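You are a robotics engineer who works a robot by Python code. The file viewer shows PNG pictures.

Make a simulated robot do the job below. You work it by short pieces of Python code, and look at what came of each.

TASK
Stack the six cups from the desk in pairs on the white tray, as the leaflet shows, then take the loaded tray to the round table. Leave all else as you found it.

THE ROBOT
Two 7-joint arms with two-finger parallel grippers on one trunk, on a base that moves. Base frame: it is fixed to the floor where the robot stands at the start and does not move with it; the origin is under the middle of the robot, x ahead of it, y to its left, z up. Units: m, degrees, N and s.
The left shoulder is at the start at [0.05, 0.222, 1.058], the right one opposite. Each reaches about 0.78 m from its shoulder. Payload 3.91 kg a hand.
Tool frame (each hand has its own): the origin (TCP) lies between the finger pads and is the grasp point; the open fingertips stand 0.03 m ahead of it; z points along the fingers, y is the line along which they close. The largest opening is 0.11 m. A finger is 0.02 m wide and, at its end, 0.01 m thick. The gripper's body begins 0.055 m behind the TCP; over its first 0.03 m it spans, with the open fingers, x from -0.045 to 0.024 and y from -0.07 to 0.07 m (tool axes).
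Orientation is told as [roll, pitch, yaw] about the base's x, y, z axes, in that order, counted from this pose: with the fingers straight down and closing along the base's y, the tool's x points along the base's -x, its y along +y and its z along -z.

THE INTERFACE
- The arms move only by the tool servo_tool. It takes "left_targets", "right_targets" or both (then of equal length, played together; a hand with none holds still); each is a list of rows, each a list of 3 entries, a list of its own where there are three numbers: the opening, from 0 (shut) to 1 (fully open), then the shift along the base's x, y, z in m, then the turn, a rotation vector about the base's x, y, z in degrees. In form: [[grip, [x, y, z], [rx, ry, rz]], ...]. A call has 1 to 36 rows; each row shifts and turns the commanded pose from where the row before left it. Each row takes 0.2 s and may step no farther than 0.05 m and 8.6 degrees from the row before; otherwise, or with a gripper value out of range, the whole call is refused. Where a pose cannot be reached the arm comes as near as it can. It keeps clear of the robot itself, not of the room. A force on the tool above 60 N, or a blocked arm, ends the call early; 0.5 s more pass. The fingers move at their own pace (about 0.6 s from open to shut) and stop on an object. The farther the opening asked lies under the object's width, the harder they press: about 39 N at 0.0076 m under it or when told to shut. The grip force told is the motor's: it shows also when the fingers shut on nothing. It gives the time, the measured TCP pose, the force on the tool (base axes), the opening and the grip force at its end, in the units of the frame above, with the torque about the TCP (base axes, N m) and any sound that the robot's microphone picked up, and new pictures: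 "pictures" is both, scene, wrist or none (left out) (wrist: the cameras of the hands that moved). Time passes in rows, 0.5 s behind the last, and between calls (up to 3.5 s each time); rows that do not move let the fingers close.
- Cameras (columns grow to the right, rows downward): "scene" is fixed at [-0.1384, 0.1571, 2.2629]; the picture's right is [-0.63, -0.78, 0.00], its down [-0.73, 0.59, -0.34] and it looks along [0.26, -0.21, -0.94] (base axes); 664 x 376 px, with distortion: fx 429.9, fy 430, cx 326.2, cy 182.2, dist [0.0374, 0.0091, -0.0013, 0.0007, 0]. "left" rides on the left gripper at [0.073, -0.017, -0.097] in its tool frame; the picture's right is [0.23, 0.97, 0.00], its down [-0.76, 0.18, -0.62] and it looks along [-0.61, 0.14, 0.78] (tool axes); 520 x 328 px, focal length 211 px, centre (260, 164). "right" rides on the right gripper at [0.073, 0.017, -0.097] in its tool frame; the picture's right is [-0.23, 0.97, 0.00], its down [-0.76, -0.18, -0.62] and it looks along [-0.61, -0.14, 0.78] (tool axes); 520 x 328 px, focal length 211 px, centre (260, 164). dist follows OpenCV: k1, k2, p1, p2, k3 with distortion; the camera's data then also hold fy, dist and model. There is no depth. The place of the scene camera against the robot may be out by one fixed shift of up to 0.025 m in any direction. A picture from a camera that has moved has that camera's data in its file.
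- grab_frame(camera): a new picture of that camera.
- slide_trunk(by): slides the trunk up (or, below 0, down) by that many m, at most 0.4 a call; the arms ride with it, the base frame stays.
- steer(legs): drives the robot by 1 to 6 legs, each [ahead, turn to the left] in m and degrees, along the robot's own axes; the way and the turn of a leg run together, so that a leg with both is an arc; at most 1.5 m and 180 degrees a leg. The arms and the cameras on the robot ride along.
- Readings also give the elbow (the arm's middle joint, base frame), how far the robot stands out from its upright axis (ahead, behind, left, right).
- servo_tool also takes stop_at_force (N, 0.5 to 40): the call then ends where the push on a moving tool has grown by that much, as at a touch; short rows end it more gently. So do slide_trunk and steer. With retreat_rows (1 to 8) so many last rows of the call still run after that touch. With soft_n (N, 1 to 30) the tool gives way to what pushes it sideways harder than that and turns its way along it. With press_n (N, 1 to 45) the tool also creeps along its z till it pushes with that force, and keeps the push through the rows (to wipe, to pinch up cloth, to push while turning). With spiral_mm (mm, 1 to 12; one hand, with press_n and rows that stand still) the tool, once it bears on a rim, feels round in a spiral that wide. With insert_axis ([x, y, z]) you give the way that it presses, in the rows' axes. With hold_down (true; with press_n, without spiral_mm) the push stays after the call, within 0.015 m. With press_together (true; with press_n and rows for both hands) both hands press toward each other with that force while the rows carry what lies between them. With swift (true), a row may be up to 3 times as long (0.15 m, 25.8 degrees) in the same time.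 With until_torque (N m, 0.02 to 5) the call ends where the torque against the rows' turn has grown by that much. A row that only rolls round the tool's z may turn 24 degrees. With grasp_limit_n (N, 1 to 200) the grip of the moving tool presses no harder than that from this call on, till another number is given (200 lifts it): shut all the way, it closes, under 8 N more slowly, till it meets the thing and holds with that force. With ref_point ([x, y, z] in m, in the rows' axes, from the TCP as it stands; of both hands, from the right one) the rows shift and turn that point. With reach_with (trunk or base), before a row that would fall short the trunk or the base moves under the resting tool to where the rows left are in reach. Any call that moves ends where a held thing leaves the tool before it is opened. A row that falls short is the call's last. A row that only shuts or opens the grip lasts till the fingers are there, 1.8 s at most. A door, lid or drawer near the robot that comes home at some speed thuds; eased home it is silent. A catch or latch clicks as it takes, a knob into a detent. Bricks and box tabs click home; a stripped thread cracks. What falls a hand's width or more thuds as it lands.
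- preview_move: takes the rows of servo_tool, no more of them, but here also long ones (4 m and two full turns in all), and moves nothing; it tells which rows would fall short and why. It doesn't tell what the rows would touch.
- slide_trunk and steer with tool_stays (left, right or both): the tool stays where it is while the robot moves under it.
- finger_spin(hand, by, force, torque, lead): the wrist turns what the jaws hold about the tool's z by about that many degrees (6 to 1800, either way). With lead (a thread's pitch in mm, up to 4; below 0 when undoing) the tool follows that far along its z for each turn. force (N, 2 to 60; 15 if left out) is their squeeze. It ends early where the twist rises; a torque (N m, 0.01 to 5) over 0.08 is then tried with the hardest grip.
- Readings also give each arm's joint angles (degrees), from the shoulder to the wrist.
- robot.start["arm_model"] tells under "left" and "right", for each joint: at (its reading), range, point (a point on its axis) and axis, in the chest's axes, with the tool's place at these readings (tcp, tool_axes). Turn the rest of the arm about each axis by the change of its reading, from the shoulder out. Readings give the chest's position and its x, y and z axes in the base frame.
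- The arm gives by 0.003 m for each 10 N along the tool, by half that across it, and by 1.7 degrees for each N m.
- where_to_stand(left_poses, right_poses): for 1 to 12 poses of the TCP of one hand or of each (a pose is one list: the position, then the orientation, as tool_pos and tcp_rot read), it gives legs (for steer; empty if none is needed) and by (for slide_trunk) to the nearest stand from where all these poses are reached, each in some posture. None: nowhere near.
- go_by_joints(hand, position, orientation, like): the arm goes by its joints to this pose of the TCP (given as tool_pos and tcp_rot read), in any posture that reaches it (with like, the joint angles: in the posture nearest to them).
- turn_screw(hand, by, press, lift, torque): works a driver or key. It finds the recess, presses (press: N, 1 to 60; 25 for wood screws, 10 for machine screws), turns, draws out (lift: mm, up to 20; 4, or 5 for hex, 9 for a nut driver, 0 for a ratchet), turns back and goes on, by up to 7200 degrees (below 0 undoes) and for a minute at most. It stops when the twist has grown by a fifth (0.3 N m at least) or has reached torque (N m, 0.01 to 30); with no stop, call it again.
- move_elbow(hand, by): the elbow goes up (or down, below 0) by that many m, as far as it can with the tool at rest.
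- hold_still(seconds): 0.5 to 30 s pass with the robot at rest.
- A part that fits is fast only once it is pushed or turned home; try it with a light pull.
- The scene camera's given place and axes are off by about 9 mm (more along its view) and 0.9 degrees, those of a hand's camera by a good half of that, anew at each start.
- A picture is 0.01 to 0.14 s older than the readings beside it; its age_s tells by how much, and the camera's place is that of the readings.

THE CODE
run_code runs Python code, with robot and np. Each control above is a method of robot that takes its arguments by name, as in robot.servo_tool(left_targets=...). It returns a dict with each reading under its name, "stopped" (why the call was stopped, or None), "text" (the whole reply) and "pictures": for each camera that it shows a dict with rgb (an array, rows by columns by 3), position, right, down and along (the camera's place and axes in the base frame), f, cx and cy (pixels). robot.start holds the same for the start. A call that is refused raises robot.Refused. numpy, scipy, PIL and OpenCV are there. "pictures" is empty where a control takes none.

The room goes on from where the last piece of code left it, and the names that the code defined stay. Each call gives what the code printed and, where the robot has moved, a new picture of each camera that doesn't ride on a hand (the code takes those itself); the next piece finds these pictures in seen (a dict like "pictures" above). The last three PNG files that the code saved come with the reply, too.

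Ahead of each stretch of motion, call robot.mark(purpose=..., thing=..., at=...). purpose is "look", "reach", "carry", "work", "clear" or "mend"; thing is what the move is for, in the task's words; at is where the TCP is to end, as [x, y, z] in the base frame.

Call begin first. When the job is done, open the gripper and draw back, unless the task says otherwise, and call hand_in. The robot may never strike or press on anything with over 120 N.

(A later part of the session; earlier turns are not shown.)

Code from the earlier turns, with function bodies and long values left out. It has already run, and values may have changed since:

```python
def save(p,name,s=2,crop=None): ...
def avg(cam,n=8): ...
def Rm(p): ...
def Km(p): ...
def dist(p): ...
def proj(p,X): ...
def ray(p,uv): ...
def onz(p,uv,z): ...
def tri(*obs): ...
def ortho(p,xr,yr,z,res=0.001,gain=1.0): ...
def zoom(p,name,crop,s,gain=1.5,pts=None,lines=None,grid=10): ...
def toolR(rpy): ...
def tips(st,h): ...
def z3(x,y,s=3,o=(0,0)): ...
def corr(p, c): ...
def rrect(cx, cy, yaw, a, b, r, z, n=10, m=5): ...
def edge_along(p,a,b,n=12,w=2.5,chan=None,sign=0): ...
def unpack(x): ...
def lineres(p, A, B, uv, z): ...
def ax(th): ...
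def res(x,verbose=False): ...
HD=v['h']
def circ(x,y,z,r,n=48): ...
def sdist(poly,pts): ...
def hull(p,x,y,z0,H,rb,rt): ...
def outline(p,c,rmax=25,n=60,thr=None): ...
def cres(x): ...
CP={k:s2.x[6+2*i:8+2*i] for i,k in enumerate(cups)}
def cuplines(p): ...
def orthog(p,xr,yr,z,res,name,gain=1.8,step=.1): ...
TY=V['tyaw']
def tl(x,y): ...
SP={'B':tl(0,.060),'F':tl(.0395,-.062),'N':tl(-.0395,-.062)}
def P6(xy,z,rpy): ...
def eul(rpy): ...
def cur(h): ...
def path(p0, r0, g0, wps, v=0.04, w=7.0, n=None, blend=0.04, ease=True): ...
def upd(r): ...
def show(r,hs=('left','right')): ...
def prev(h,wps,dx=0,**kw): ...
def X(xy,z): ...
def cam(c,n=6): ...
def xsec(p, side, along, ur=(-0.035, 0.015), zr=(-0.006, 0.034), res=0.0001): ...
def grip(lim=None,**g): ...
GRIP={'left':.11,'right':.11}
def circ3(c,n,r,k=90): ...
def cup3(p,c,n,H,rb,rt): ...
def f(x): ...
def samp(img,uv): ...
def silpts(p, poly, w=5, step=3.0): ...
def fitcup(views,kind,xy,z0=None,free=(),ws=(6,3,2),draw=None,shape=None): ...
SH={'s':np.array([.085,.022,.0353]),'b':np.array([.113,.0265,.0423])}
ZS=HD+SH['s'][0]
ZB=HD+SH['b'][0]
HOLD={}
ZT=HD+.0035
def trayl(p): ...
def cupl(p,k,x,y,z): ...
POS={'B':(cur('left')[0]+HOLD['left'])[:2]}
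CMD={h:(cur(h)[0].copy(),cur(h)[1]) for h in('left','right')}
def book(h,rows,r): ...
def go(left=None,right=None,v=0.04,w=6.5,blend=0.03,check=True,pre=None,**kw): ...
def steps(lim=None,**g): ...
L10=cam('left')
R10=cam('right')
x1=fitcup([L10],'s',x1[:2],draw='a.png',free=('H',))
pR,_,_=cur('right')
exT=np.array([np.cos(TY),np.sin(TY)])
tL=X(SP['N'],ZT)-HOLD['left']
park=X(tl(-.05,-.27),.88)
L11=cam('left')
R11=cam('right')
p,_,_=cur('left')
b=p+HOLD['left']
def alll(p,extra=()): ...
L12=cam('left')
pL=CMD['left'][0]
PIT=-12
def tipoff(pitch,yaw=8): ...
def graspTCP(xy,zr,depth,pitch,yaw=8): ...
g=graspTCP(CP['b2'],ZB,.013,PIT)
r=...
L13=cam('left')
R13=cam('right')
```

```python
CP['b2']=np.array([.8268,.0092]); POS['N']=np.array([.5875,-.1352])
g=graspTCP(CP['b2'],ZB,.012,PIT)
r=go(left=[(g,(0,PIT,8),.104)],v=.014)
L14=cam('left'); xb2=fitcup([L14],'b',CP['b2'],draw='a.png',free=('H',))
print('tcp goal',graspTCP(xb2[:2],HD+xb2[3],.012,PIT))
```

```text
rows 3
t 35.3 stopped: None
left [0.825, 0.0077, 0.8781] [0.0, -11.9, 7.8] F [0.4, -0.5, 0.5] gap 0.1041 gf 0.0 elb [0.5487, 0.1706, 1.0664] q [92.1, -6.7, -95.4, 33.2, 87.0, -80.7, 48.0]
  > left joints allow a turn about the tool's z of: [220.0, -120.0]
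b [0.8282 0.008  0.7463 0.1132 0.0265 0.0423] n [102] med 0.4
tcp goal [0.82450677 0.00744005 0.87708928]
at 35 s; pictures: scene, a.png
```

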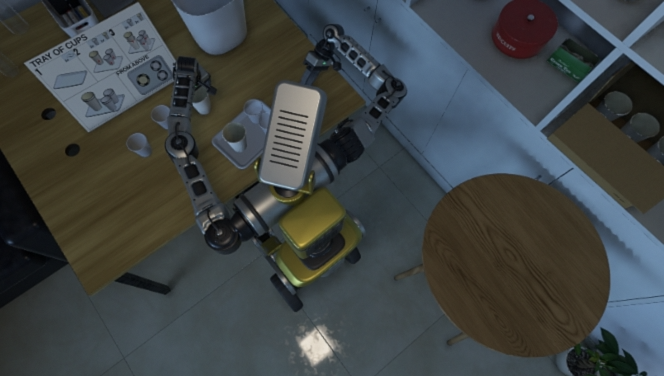

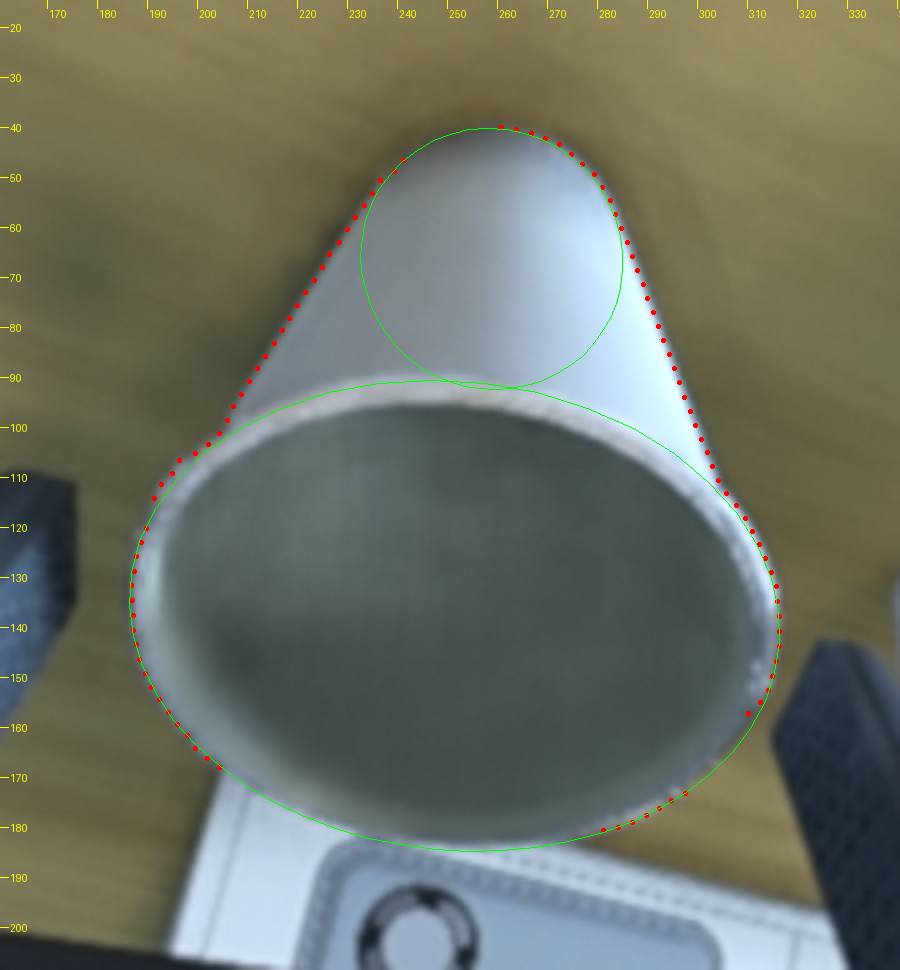

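```python
r=steps(lim=2.6,left=[0.0])
pL,_,_=cur('left'); HOLD['left']=np.array([xb2[0],xb2[1],HD])-pL; print(HOLD['left'])
assert 0.07<r['left_finger_gap']<0.086
tB=X(POS['B'],ZT+SH['b'][0]+.008)-HOLD['left']
robot.mark(purpose='carry',thing='the second large cup, into the large cup on the tray',at=(tB-[0,0,.103]).tolist())
r=go(left=[(CMD['left'][0]+[-.005,0,.06],None,None),(X((.745,.002),tB[2]+.018),None,None),(tB+[0,0,.018],None,None),(tB,None,None)],v=.032,blend=.025)
L15=cam('left'); R15=cam('right')
p,_,_=cur('left'); b=p+HOLD['left']; print('cup base',b,'goal',POS['B'])
zoom(L15,'a.png',(120,0,400,220),4,1.4,lines=alll(L15,[('b',b)]),grid=20)
zoom(R15,'b.png',(260,0,520,160),5,1.4,lines=alll(R15,[('b',b)]),grid=20)
```

```text
t 37.2 stopped: None
left [0.8252, 0.008, 0.8779] [0.0, -12.0, 7.8] F [-0.1, 0.9, 0.6] gap 0.0796 gf 2.7 elb [0.5487, 0.1706, 1.0664] q [92.1, -6.7, -95.4, 33.2, 87.0, -80.7, 48.0]
  > left joints allow a turn about the tool's z of: [220.0, -120.0]
[ 3.01276380e-03 -3.91057886e-05 -1.31571167e-01]
rows 12
t 38.5 stopped: stopped in row 5 (left hand): the held thing left the tool; the commanded pose is now the measured one
left [0.8118, 0.0091, 0.9395] [-0.2, -12.3, 8.2] F [0.2, 0.6, 0.7] gap 0.0656 gf 0.1 elb [0.5499, 0.1867, 1.1022] q [98.9, -3.3, -93.9, 40.6, 89.7, -86.2, 51.7]
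  > left joints allow a turn about the tool's z of: [220.0, -120.0]
  > stopped in row 5 (left hand): the held thing left the tool; the commanded pose is now the measured one
cup base [0.81481276 0.00906089 0.80792883] goal [ 0.6094 -0.0081]
at 40 s; pictures: scene, a.png, b.png
```

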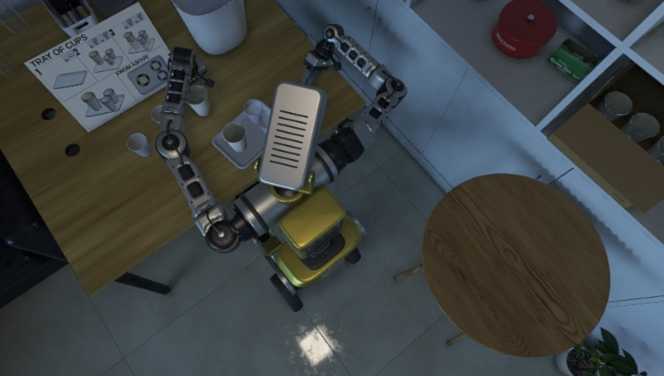

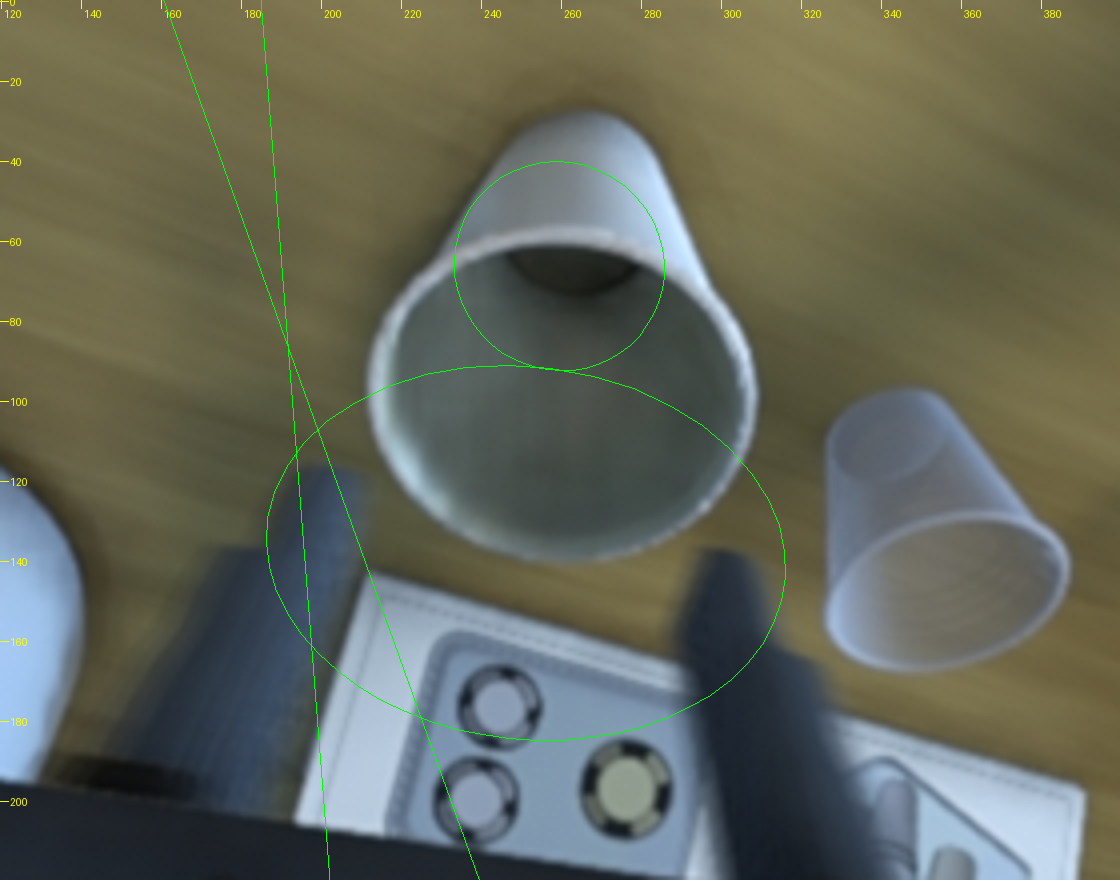

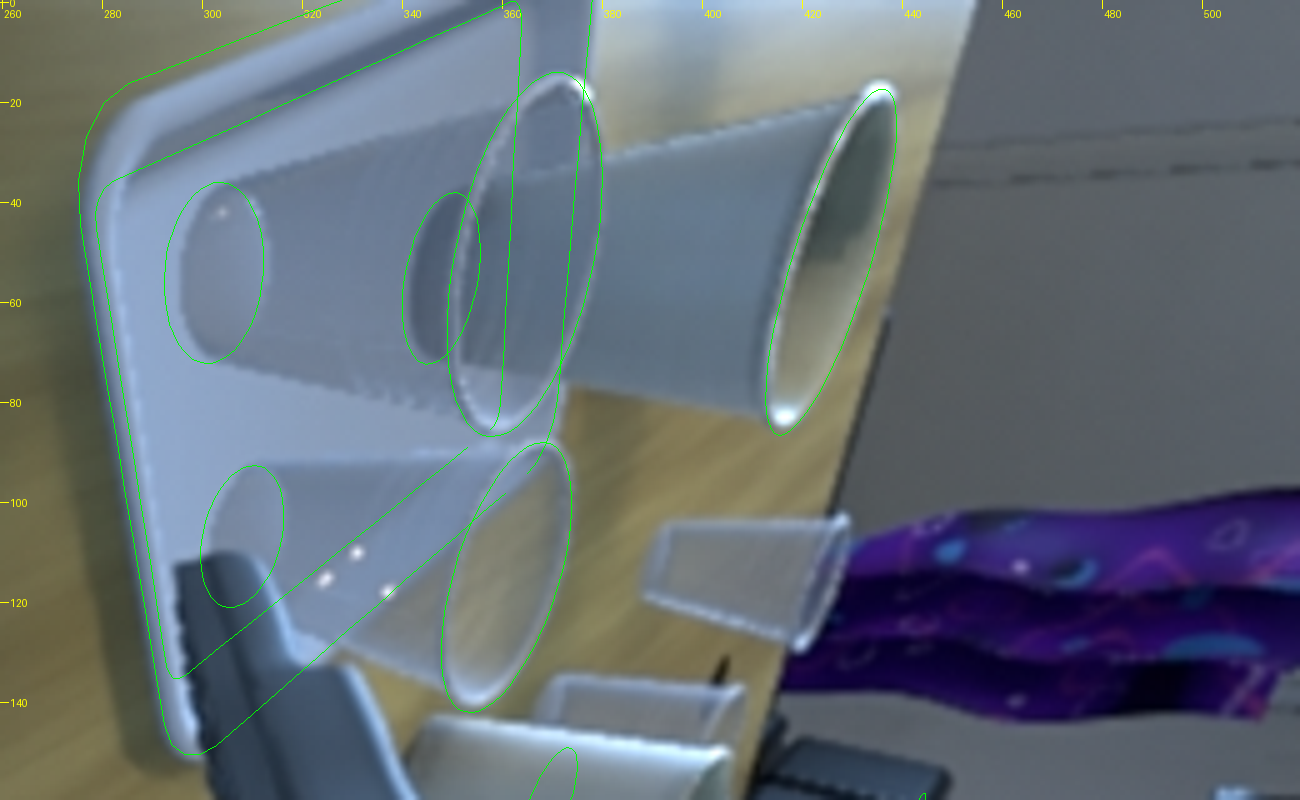

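```python
L15=cam('left',3); S15=cam('scene',4)
xb2=fitcup([L15],'b',CP['b2']+[-.003,.004],draw='a.png',free=('H',),ws=(10,5,2))
CP['b2']=xb2[:2].copy()
g=graspTCP(CP['b2'],ZB,.021,PIT); print(g)
```

```text
b [0.8219 0.0146 0.7463 0.1136 0.0265 0.0423] n [94] med 0.39
[0.82001575 0.01437033 0.86813216]
at 42 s; pictures: a.png
```

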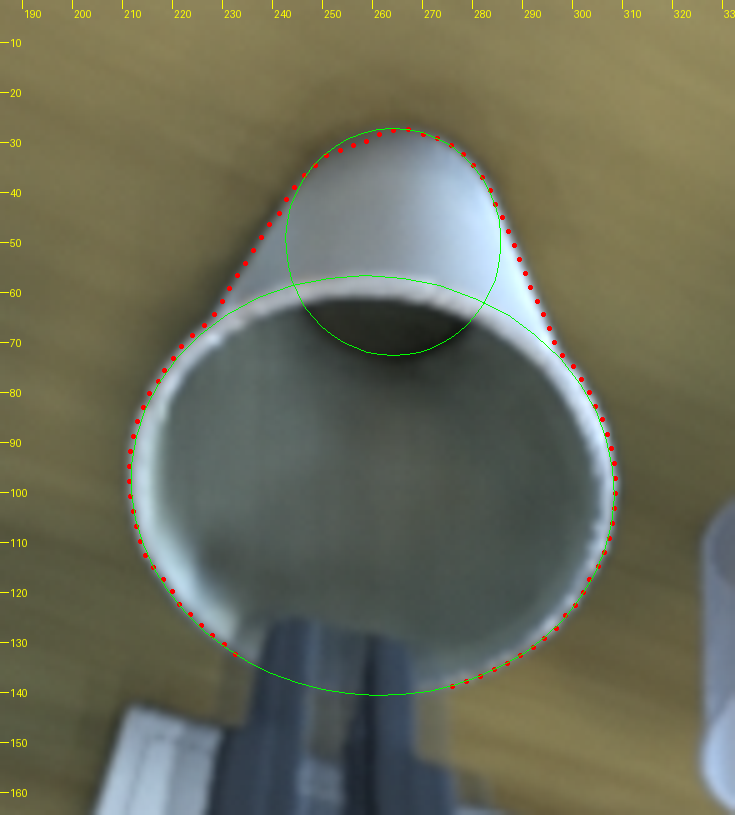

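```python
robot.mark(purpose='mend',thing='the second large cup, gripped anew',at=g.tolist())
GRIP['left']=.106
r=go(left=[(g+[-.002,0,.04],(0,PIT,8),.106)],v=.012,grasp_limit_n=4)
assert r['left_finger_gap']>.1
r=go(left=[(g,(0,PIT,8),.106)],v=.014)
L16=cam('left'); xb2=fitcup([L16],'b',CP['b2'],draw='a.png',free=('H',))
print('tcp goal',graspTCP(xb2[:2],HD+xb2[3],.021,PIT))
```

```text
rows 3
t 43.6 stopped: None
left [0.8163, 0.0125, 0.9058] [-0.2, -12.2, 8.2] F [0.4, -1.0, 0.2] gap 0.106 gf 0.0 elb [0.5509, 0.1886, 1.0859] q [95.4, -3.1, -94.4, 40.0, 87.7, -83.3, 51.2]
  > left joints allow a turn about the tool's z of: [220.0, -120.0]
rows 3
t 44.5 stopped: None
left [0.8195, 0.0149, 0.8666] [0.2, -11.9, 8.0] F [0.1, 0.1, -0.8] gap 0.106 gf 0.1 elb [0.5543, 0.1835, 1.0609] q [91.2, -4.0, -95.1, 38.0, 85.6, -80.4, 50.5]
  > left joints allow a turn about the tool's z of: [220.0, -120.0]
b [0.822  0.0154 0.7463 0.1134 0.0265 0.0423] n [92] med 0.4
tcp goal [0.82014053 0.01511331 0.86857633]
at 45 s; pictures: scene, a.png
```

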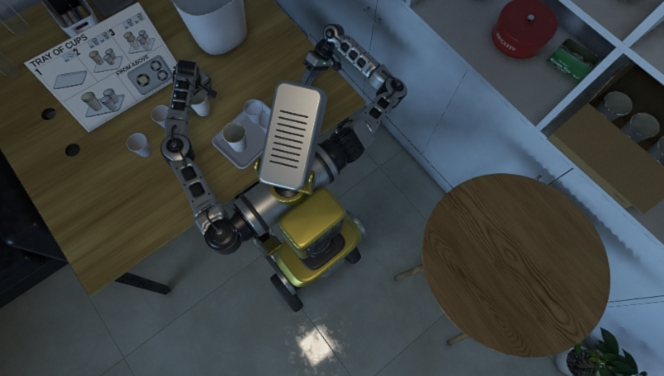

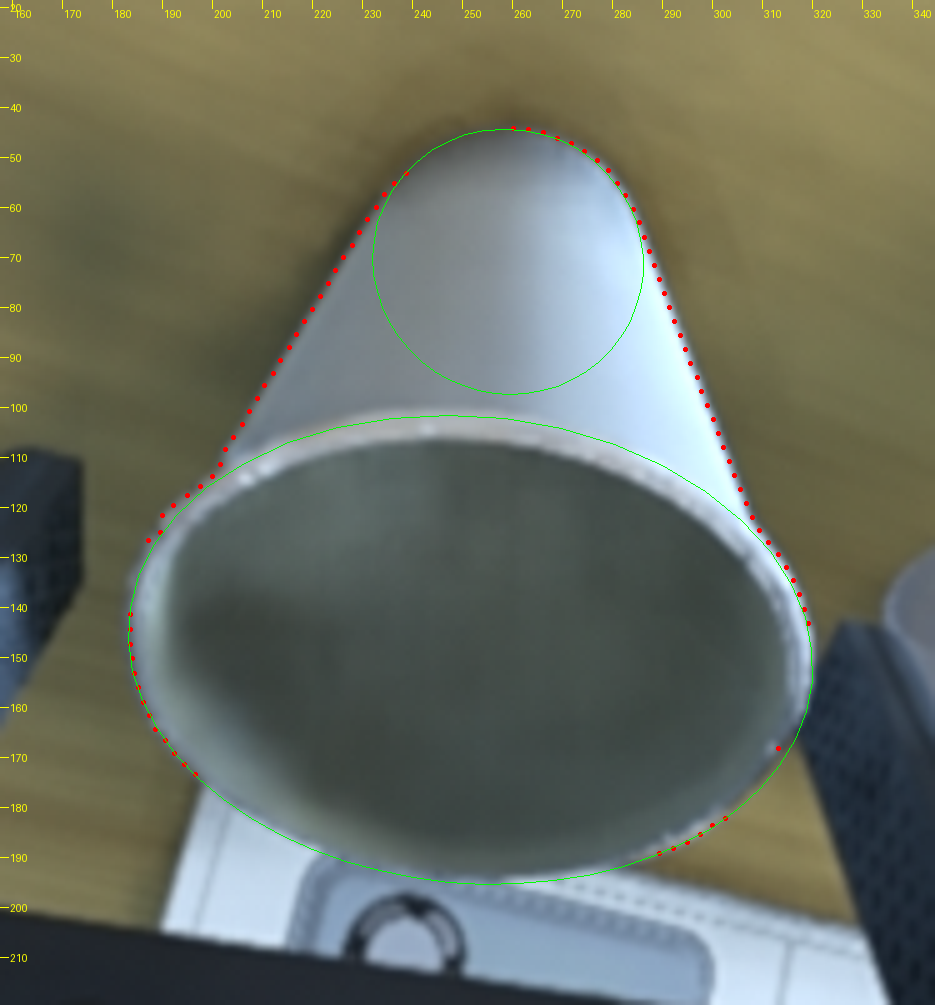

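```python
r=steps(lim=4,left=[0.0,0.0,0.0])
pL,_,_=cur('left'); HOLD['left']=np.array([xb2[0],xb2[1],HD])-pL; print(HOLD['left'])
L17=cam('left',3); zoom(L17,'a.png',(120,0,400,220),4,1.4,lines=cupl(L17,'b',*(pL+HOLD['left'])),grid=20)
```

```text
t 47.1 stopped: None
left [0.8191, 0.0141, 0.8675] [0.2, -11.9, 8.0] F [-0.1, 0.1, 0.6] gap 0.0764 gf 4.6 elb [0.5533, 0.1848, 1.0614] q [91.3, -3.9, -95.0, 38.1, 85.6, -80.5, 50.5]
  > left joints allow a turn about the tool's z of: [220.0, -120.0]
[ 0.00289353  0.00127374 -0.12117117]
at 47 s; pictures: scene, a.png
```

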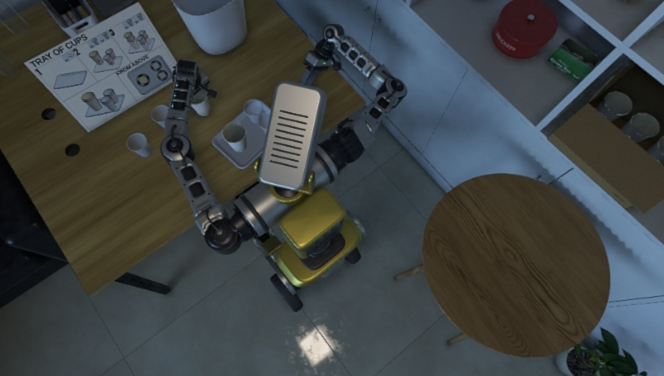

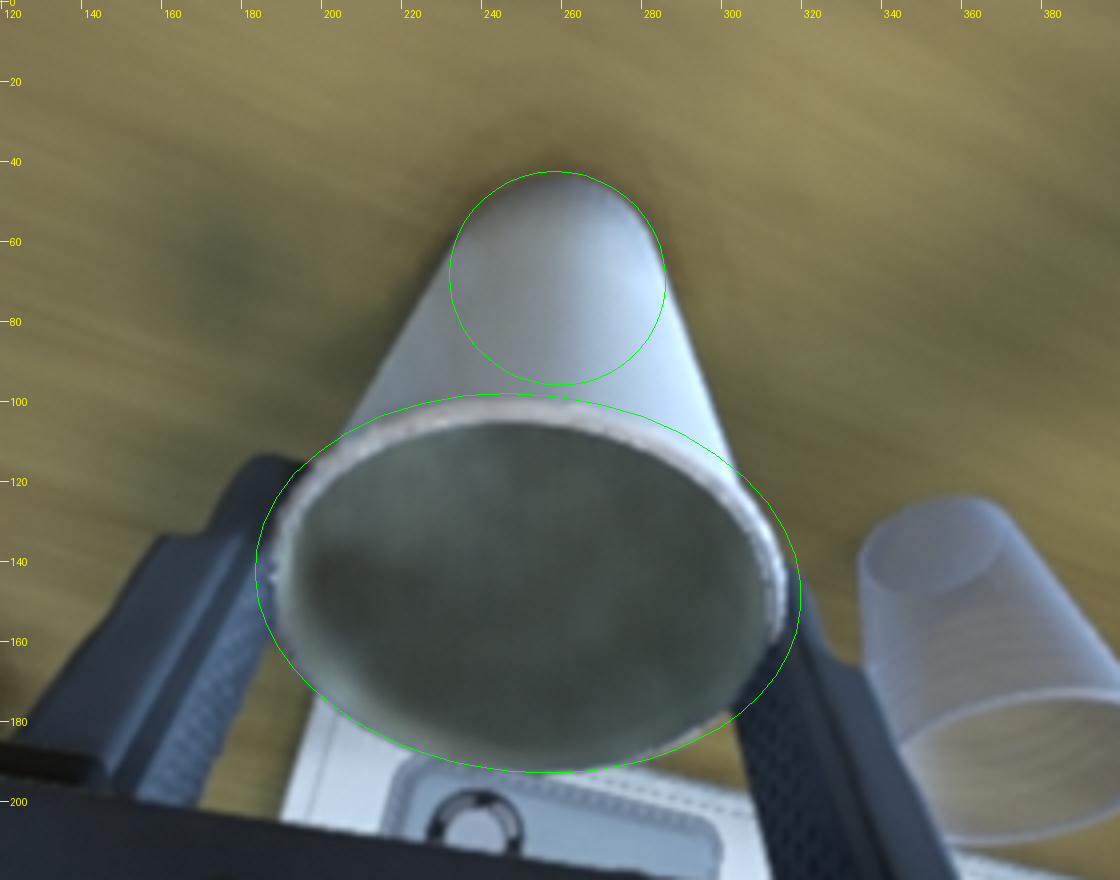

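```python
HOLD['left']=np.array([.0032,.0005,-.1212])
tB=X(POS['B'],ZT+SH['b'][0]+.008)-HOLD['left']
robot.mark(purpose='carry',thing='the second large cup, into the large cup on the tray',at=(tB-[0,0,.095]).tolist())
r=go(left=[(CMD['left'][0]+[-.005,0,.06],None,None),(X((.745,.005),tB[2]+.016),None,None),(tB+[0,0,.016],(0,PIT,8),None),(tB,None,None)],v=.028,blend=.025)
L18=cam('left',3); R18=cam('right',3)
p,_,_=cur('left'); b=p+HOLD['left']; print('cup base',b,'goal',POS['B'])
zoom(L18,'a.png',(120,0,400,220),4,1.4,lines=cupl(L18,'b',*b)+cupl(L18,'b',*POS['B'],ZT),grid=20)
zoom(R18,'b.png',(260,0,520,160),5,1.4,lines=alll(R18,[('b',b)]),grid=20)
```

```text
rows 14
t 50.5 stopped: None
left [0.6066, -0.0095, 0.9936] [0.3, -12.0, 7.8] F [0.4, -0.2, 0.0] gap 0.069 gf 3.4 elb [0.533, 0.272, 1.1571] q [110.0, 12.8, -88.4, 99.3, 98.1, -93.8, 94.1]
  > left joints allow a turn about the tool's z of: [260.0, -80.0]
cup base [ 0.6098 -0.009   0.8724] goal [ 0.6094 -0.0081]
at 51 s; pictures: scene, a.png, b.png
```

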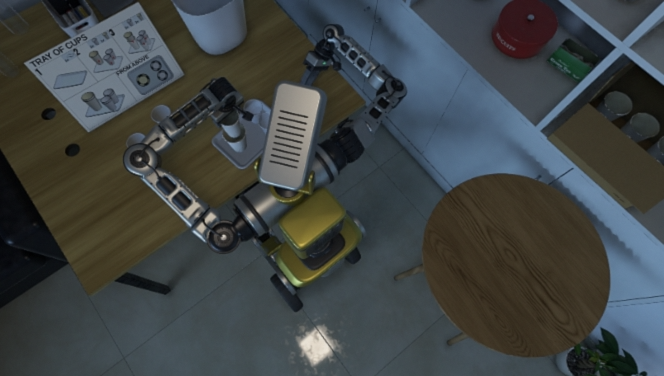

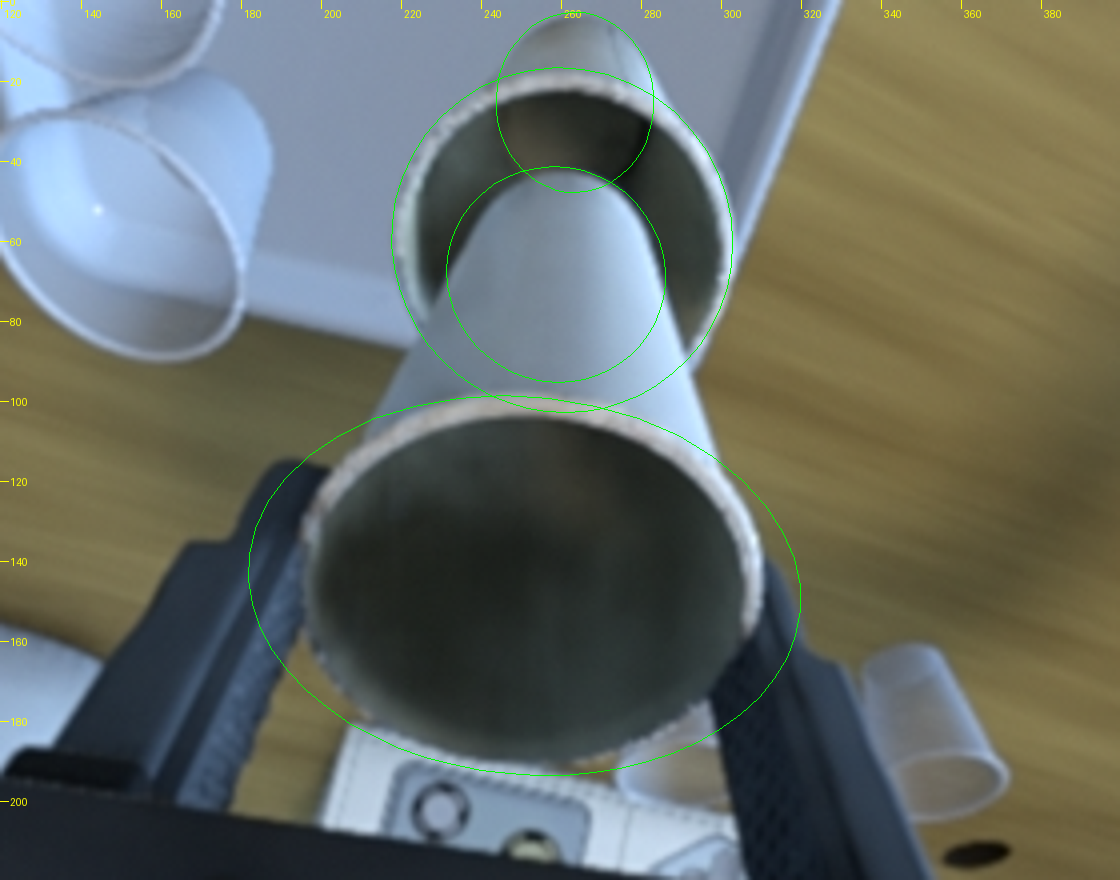

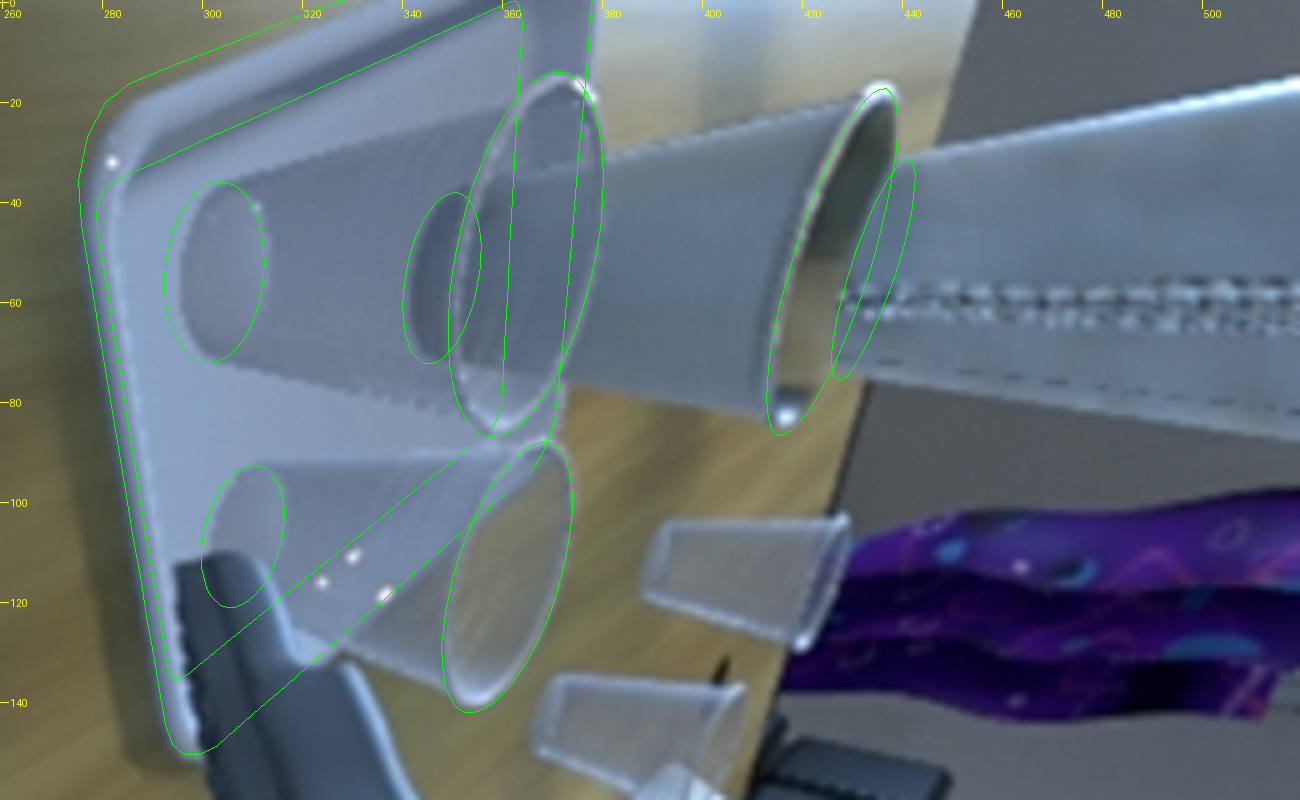

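```python
t=X(POS['B']-HOLD['left'][:2]+[.0003,0],.898)
r=go(left=[(t,(0,PIT,8),None)],v=.018)
L19=cam('left',3); R19=cam('right',3)
p,_,_=cur('left'); b=p+HOLD['left']; print('cup base',b,'goal',POS['B'])
zoom(L19,'a.png',(120,0,400,220),4,1.4,lines=cupl(L19,'b',*POS['B'],ZT),grid=20)
zoom(R19,'b.png',(300,0,520,130),6,1.4,lines=alll(R19),grid=20)
```

```text
rows 7
t 52.3 stopped: None
left [0.6068, -0.0086, 0.8965] [-0.1, -11.8, 7.8] F [-0.6, 0.5, -0.2] gap 0.069 gf 4.1 elb [0.5448, 0.2743, 1.1125] q [100.7, 13.3, -96.6, 104.2, 87.4, -85.1, 98.4]
  > left joints allow a turn about the tool's z of: [270.0, -70.0]
cup base [ 0.61   -0.0081  0.7753] goal [ 0.6094 -0.0081]
at 52 s; pictures: scene, a.png, b.png
```

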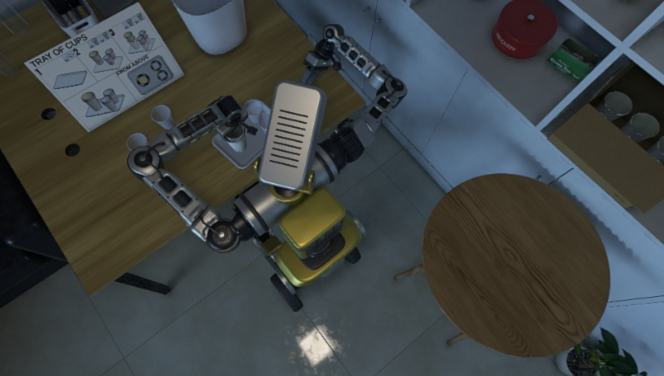

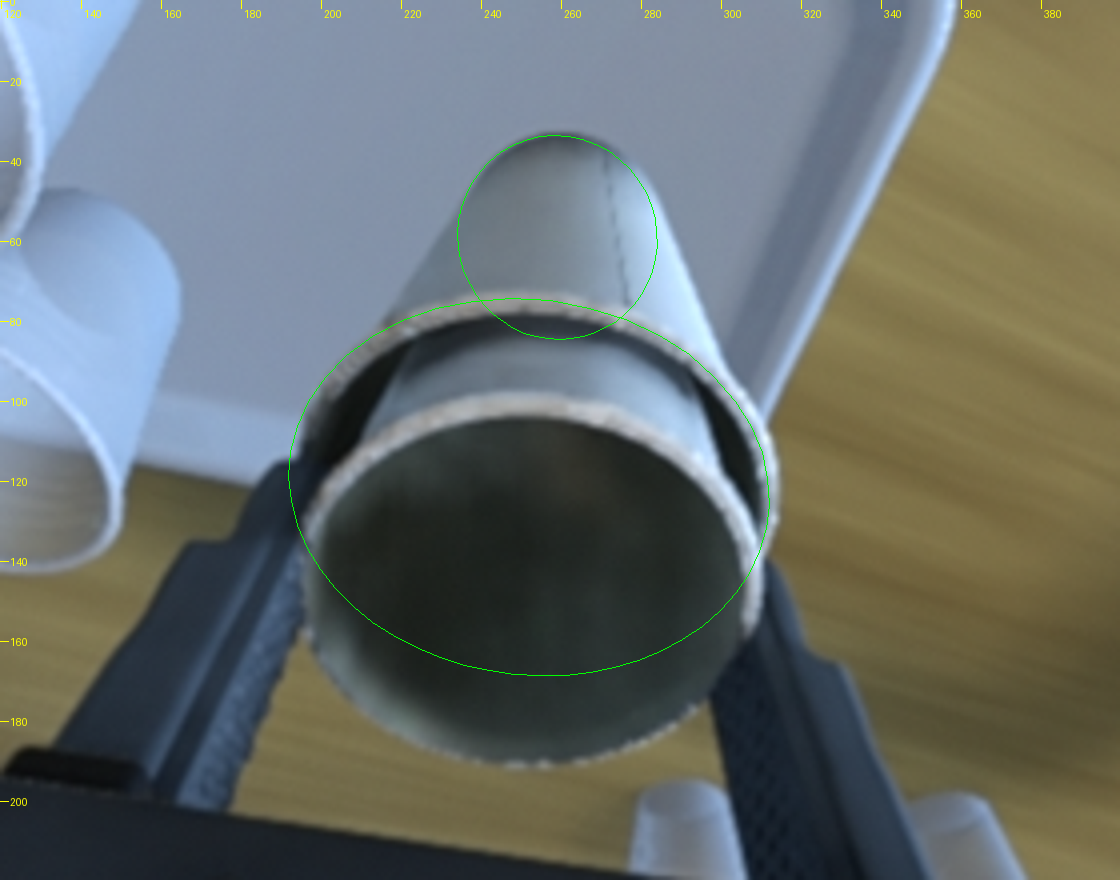

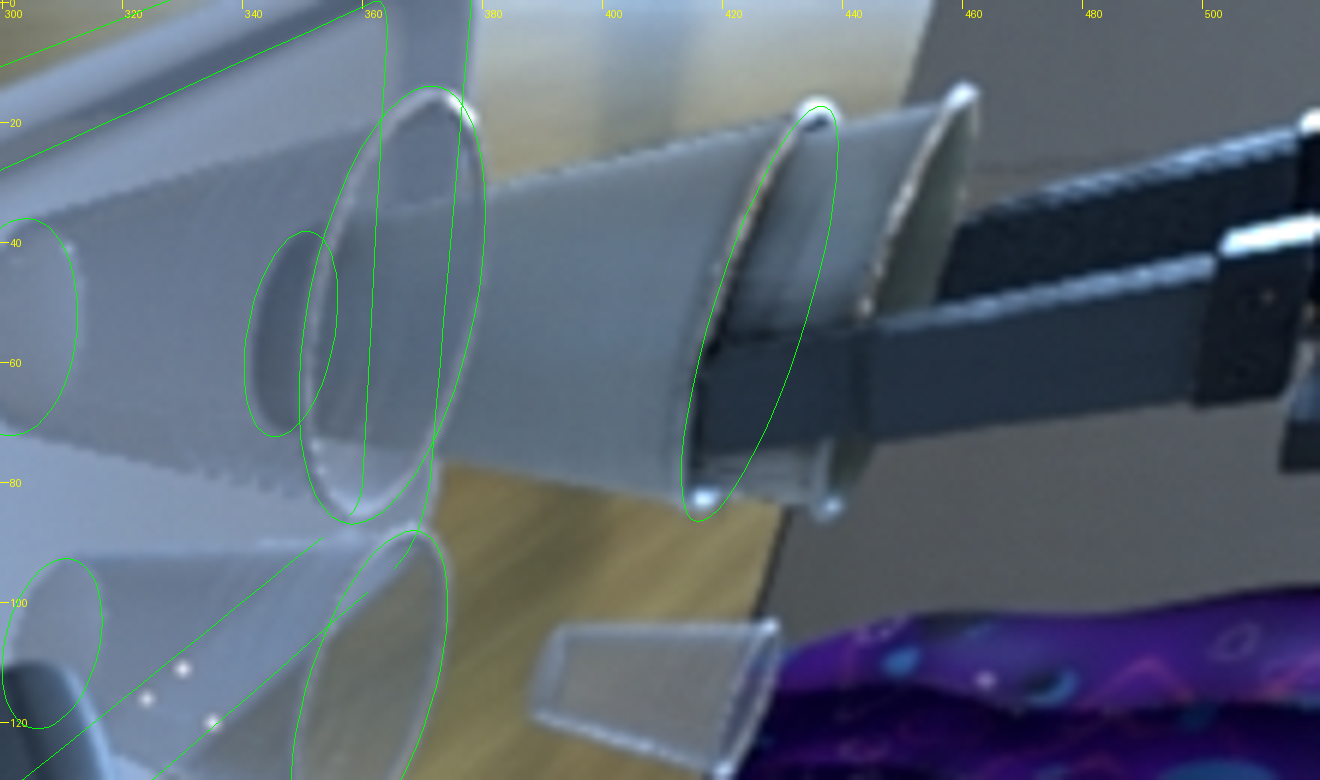

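```python
robot.mark(purpose='clear',thing='the pair of large cups',at=cur('left')[0].tolist())
r=steps(left=[.078,.088,.104])
L20=cam('left',3); R20=cam('right',3)
zoom(L20,'a.png',(120,0,400,220),4,1.4,lines=cupl(L20,'b',*POS['B'],ZT)+cupl(L20,'b',*POS['B'],ZT+.016)[1:],grid=20)
zoom(R20,'b.png',(300,0,520,130),6,1.4,lines=alll(R20)+cupl(R20,'b',*POS['B'],ZT+.016)[1:],grid=20)
```

```text
t 53.7 stopped: None
left [0.6072, -0.0086, 0.8964] [-0.1, -11.8, 7.8] F [-0.4, 0.3, -0.5] gap 0.1039 gf 0.1 elb [0.5474, 0.2724, 1.112] q [100.8, 13.3, -96.5, 104.2, 87.5, -85.2, 98.4]
  > left joints allow a turn about the tool's z of: [270.0, -70.0]
at 54 s; pictures: scene, a.png, b.png
```

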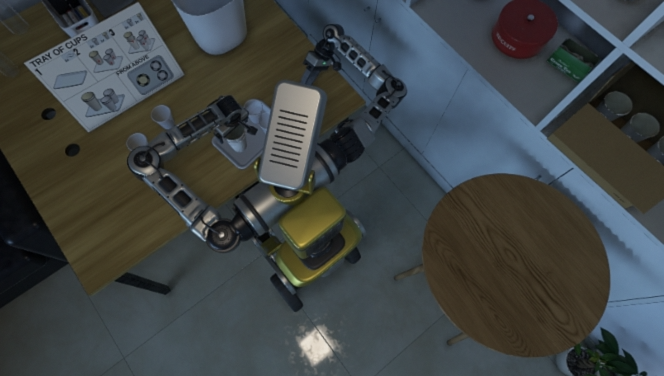

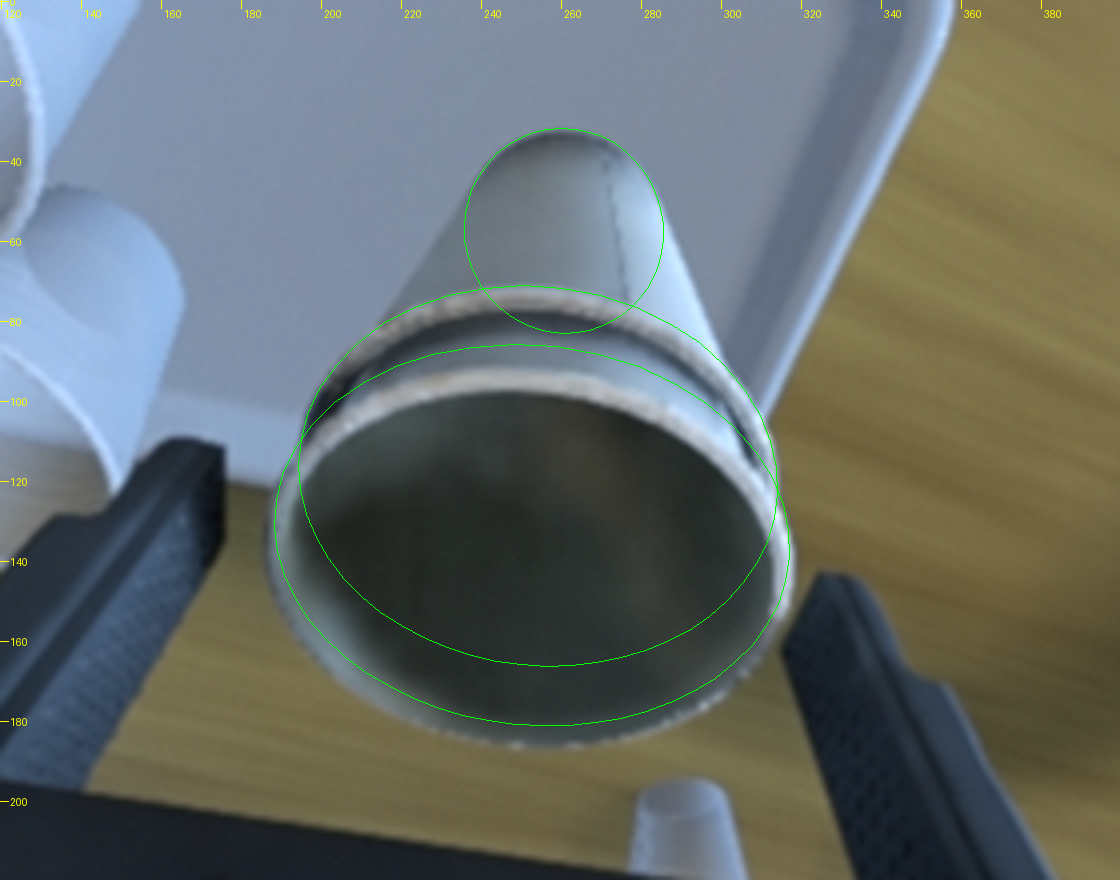

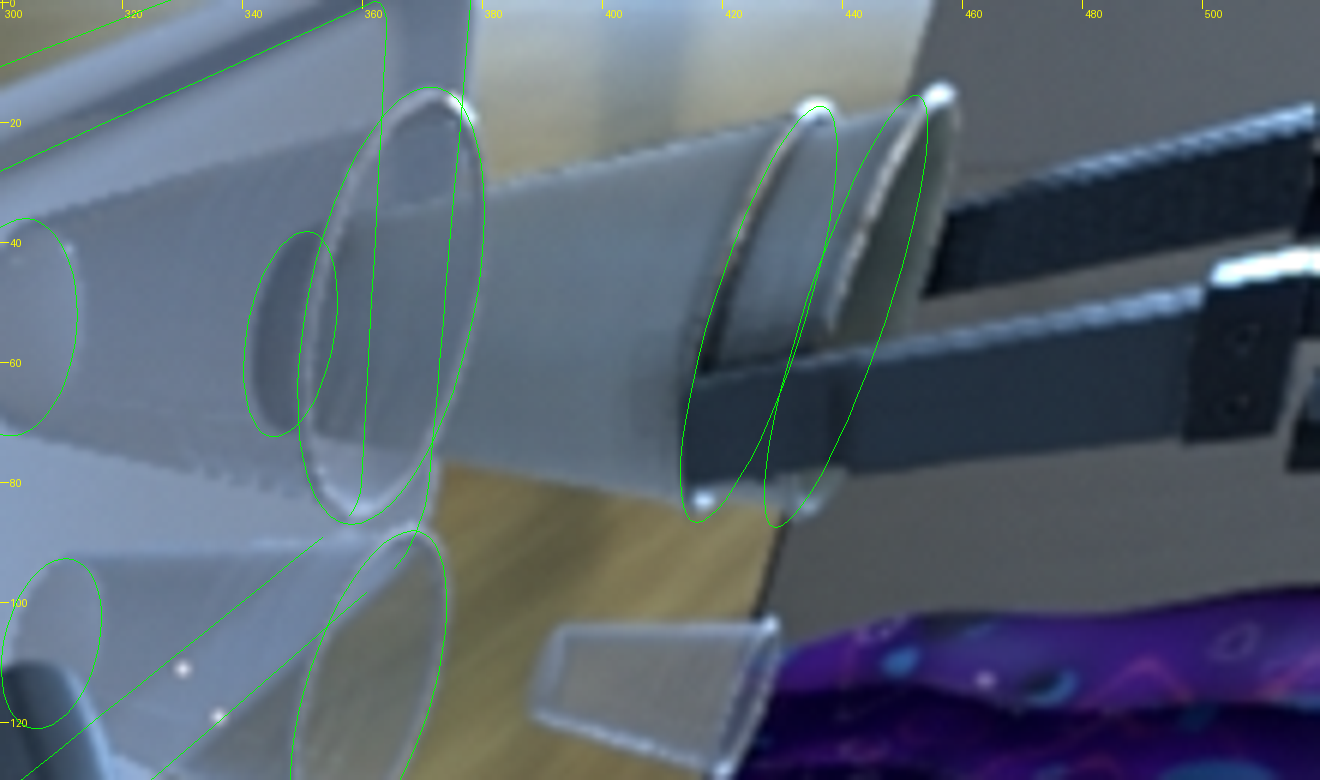

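```python
g=graspTCP(CP['s3'],ZS,.019,PIT)
robot.mark(purpose='reach',thing='the third small cup',at=g.tolist())
r=go(left=[(CMD['left'][0]+[-.003,0,.06],None,.104),(X((.76,.10),.94),None,.094),(g+[-.003,0,.045],(0,PIT,8),.094)],v=.04,blend=.025)
L21=cam('left'); x3=fitcup([L21],'s',CP['s3'],draw='a.png',free=('H',),ws=(10,5,2))
R21=cam('right',3); zoom(R21,'b.png',(260,0,520,160),5,1.4,grid=20)
```

```text
rows 11
t 56.4 stopped: None
left [0.848, 0.155, 0.8854] [0.0, -12.0, 8.1] F [-0.2, 0.6, -0.2] gap 0.095 gf 0.1 elb [0.55, 0.2773, 1.0724] q [93.9, 14.0, -96.0, 44.8, 88.8, -79.7, 39.1]
  > left joints allow a turn about the tool's z of: [210.0, -130.0]
s [0.8534 0.1548 0.7463 0.0847 0.022  0.0353] n [101] med 0.18
at 56 s; pictures: scene, a.png, b.png
```

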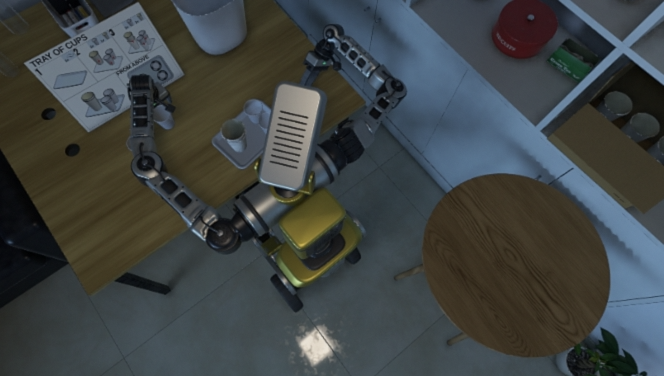

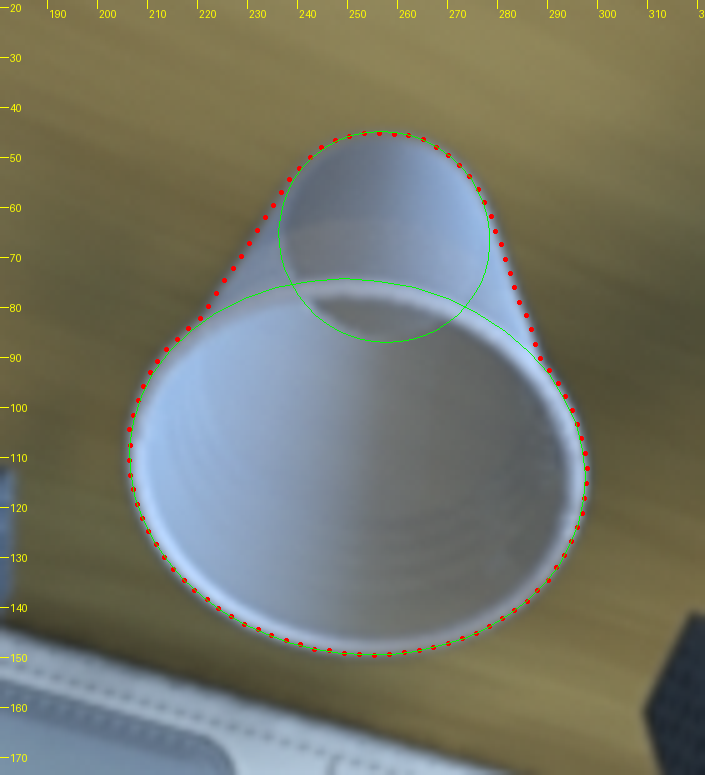

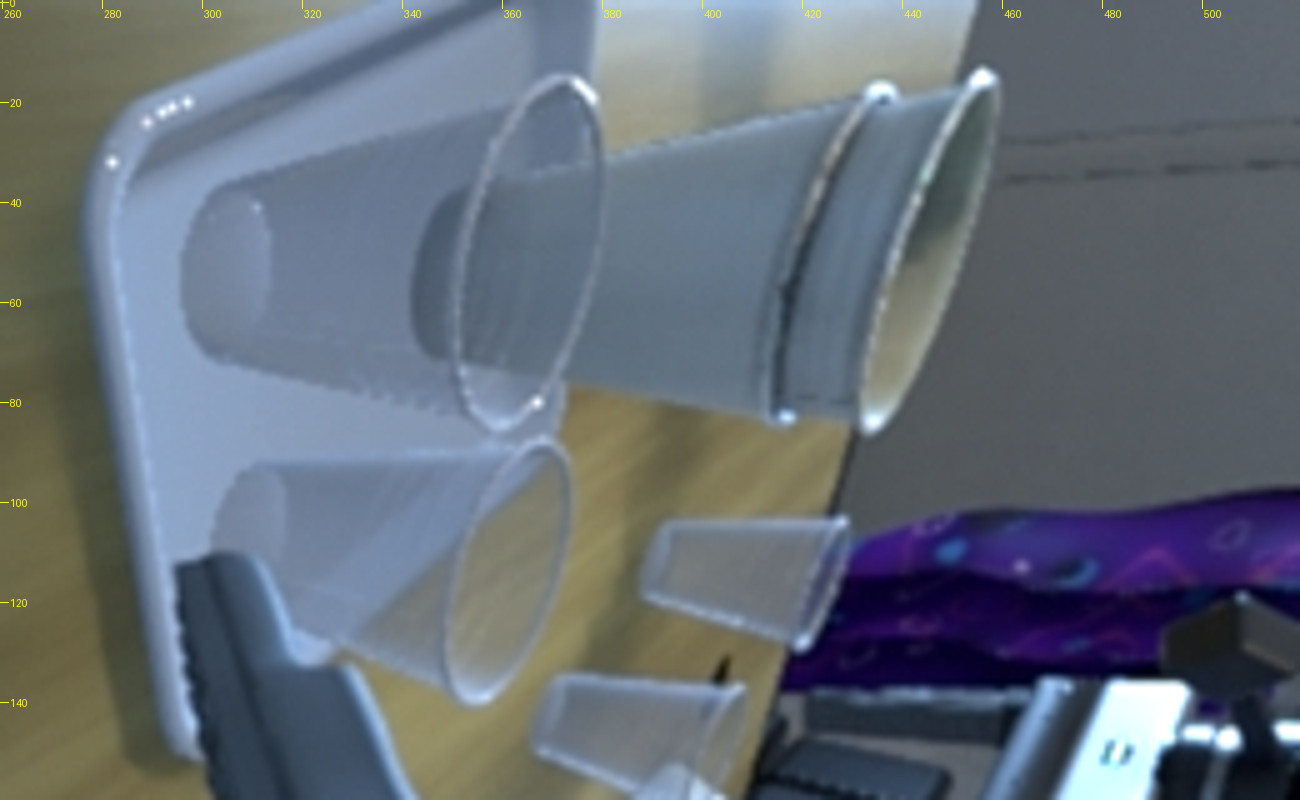

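```python
def pick_small(k,x,pit,name):
    CP[k]=x[:2].copy(); g=graspTCP(CP[k],ZS,.019,pit)
    r=go(left=[(g,(0,pit,8),.09)],v=.016)
    L=cam('left',3); xx=fitcup([L],'s',CP[k],free=('H',))
    off=graspTCP(xx[:2],ZS,.019,pit)-cur('left')[0]; print('offset',off)
    assert np.abs(off[:2]).max()<.004 and abs(r['left_force'][2])<2.5
    r=steps(lim=4,left=[0.0,0.0,0.0])
    assert .058<r['left_finger_gap']<.072
    pL=cur('left')[0]; HOLD['left']=np.array([xx[0],xx[1],HD])-pL; HOLD['left'][1]*=.3; print(HOLD['left'])
pick_small('s3',x3,PIT,'third')
tF=X(POS['F'],ZT+SH['s'][0]+.008)-HOLD['left']
robot.mark(purpose='carry',thing='the third small cup, into the far small cup on the tray',at=(tF-[0,0,.07]).tolist())
r=go(left=[(CMD['left'][0]+[-.005,0,.06],None,None),(X((.775,.01),tF[2]+.016),None,None),(tF+[0,0,.016],(0,PIT,8),None),(tF,None,None)],v=.032,blend=.025)
L22=cam('left',3); R22=cam('right',3)
p,_,_=cur('left'); b=p+HOLD['left']; print('cup base',b,'goal',POS['F'])
zoom(L22,'a.png',(120,0,400,220),4,1.4,lines=cupl(L22,'s',*b)+cupl(L22,'s',*POS['F'],ZT),grid=20)
zoom(R22,'b.png',(260,0,520,200),5,1.4,lines=cupl(R22,'s',*b)+cupl(R22,'s',*POS['F'],ZT),grid=20)
```

```text
rows 3
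t 57.7 stopped: None
left [0.8513, 0.1552, 0.8404] [0.1, -12.0, 8.2] F [0.2, 0.4, -0.5] gap 0.0909 gf 0.1 elb [0.5537, 0.268, 1.0491] q [89.2, 12.7, -96.1, 41.8, 86.8, -75.8, 38.2]
  > left joints allow a turn about the tool's z of: [210.0, -130.0]
s [0.8559 0.1543 0.7463 0.0853 0.022  0.0353] n [102] med 0.39
offset [ 0.00233495 -0.0012563   0.00168846]
t 60.1 stopped: None
left [0.8511, 0.155, 0.8404] [0.0, -12.0, 7.8] F [-0.2, 0.2, 0.4] gap 0.0648 gf 2.4 elb [0.5546, 0.2699, 1.0514] q [89.2, 12.7, -96.0, 42.0, 86.7, -75.8, 37.8]
  > left joints allow a turn about the tool's z of: [210.0, -130.0]
[ 0.00479972 -0.0002214  -0.09407117]
rows 15
t 63.5 stopped: None
left [0.6586, -0.1261, 0.9381] [0.0, -12.0, 7.8] F [0.7, -0.3, -0.3] gap 0.0648 gf 2.2 elb [0.539, 0.1475, 1.1181] q [101.8, -11.4, -92.4, 66.8, 90.6, -89.4, 85.5]
  > left joints allow a turn about the tool's z of: [250.0, -90.0]
cup base [ 0.66339972 -0.1263214   0.84402883] goal [ 0.6645 -0.1235]
at 64 s; pictures: scene, a.png, b.png
```

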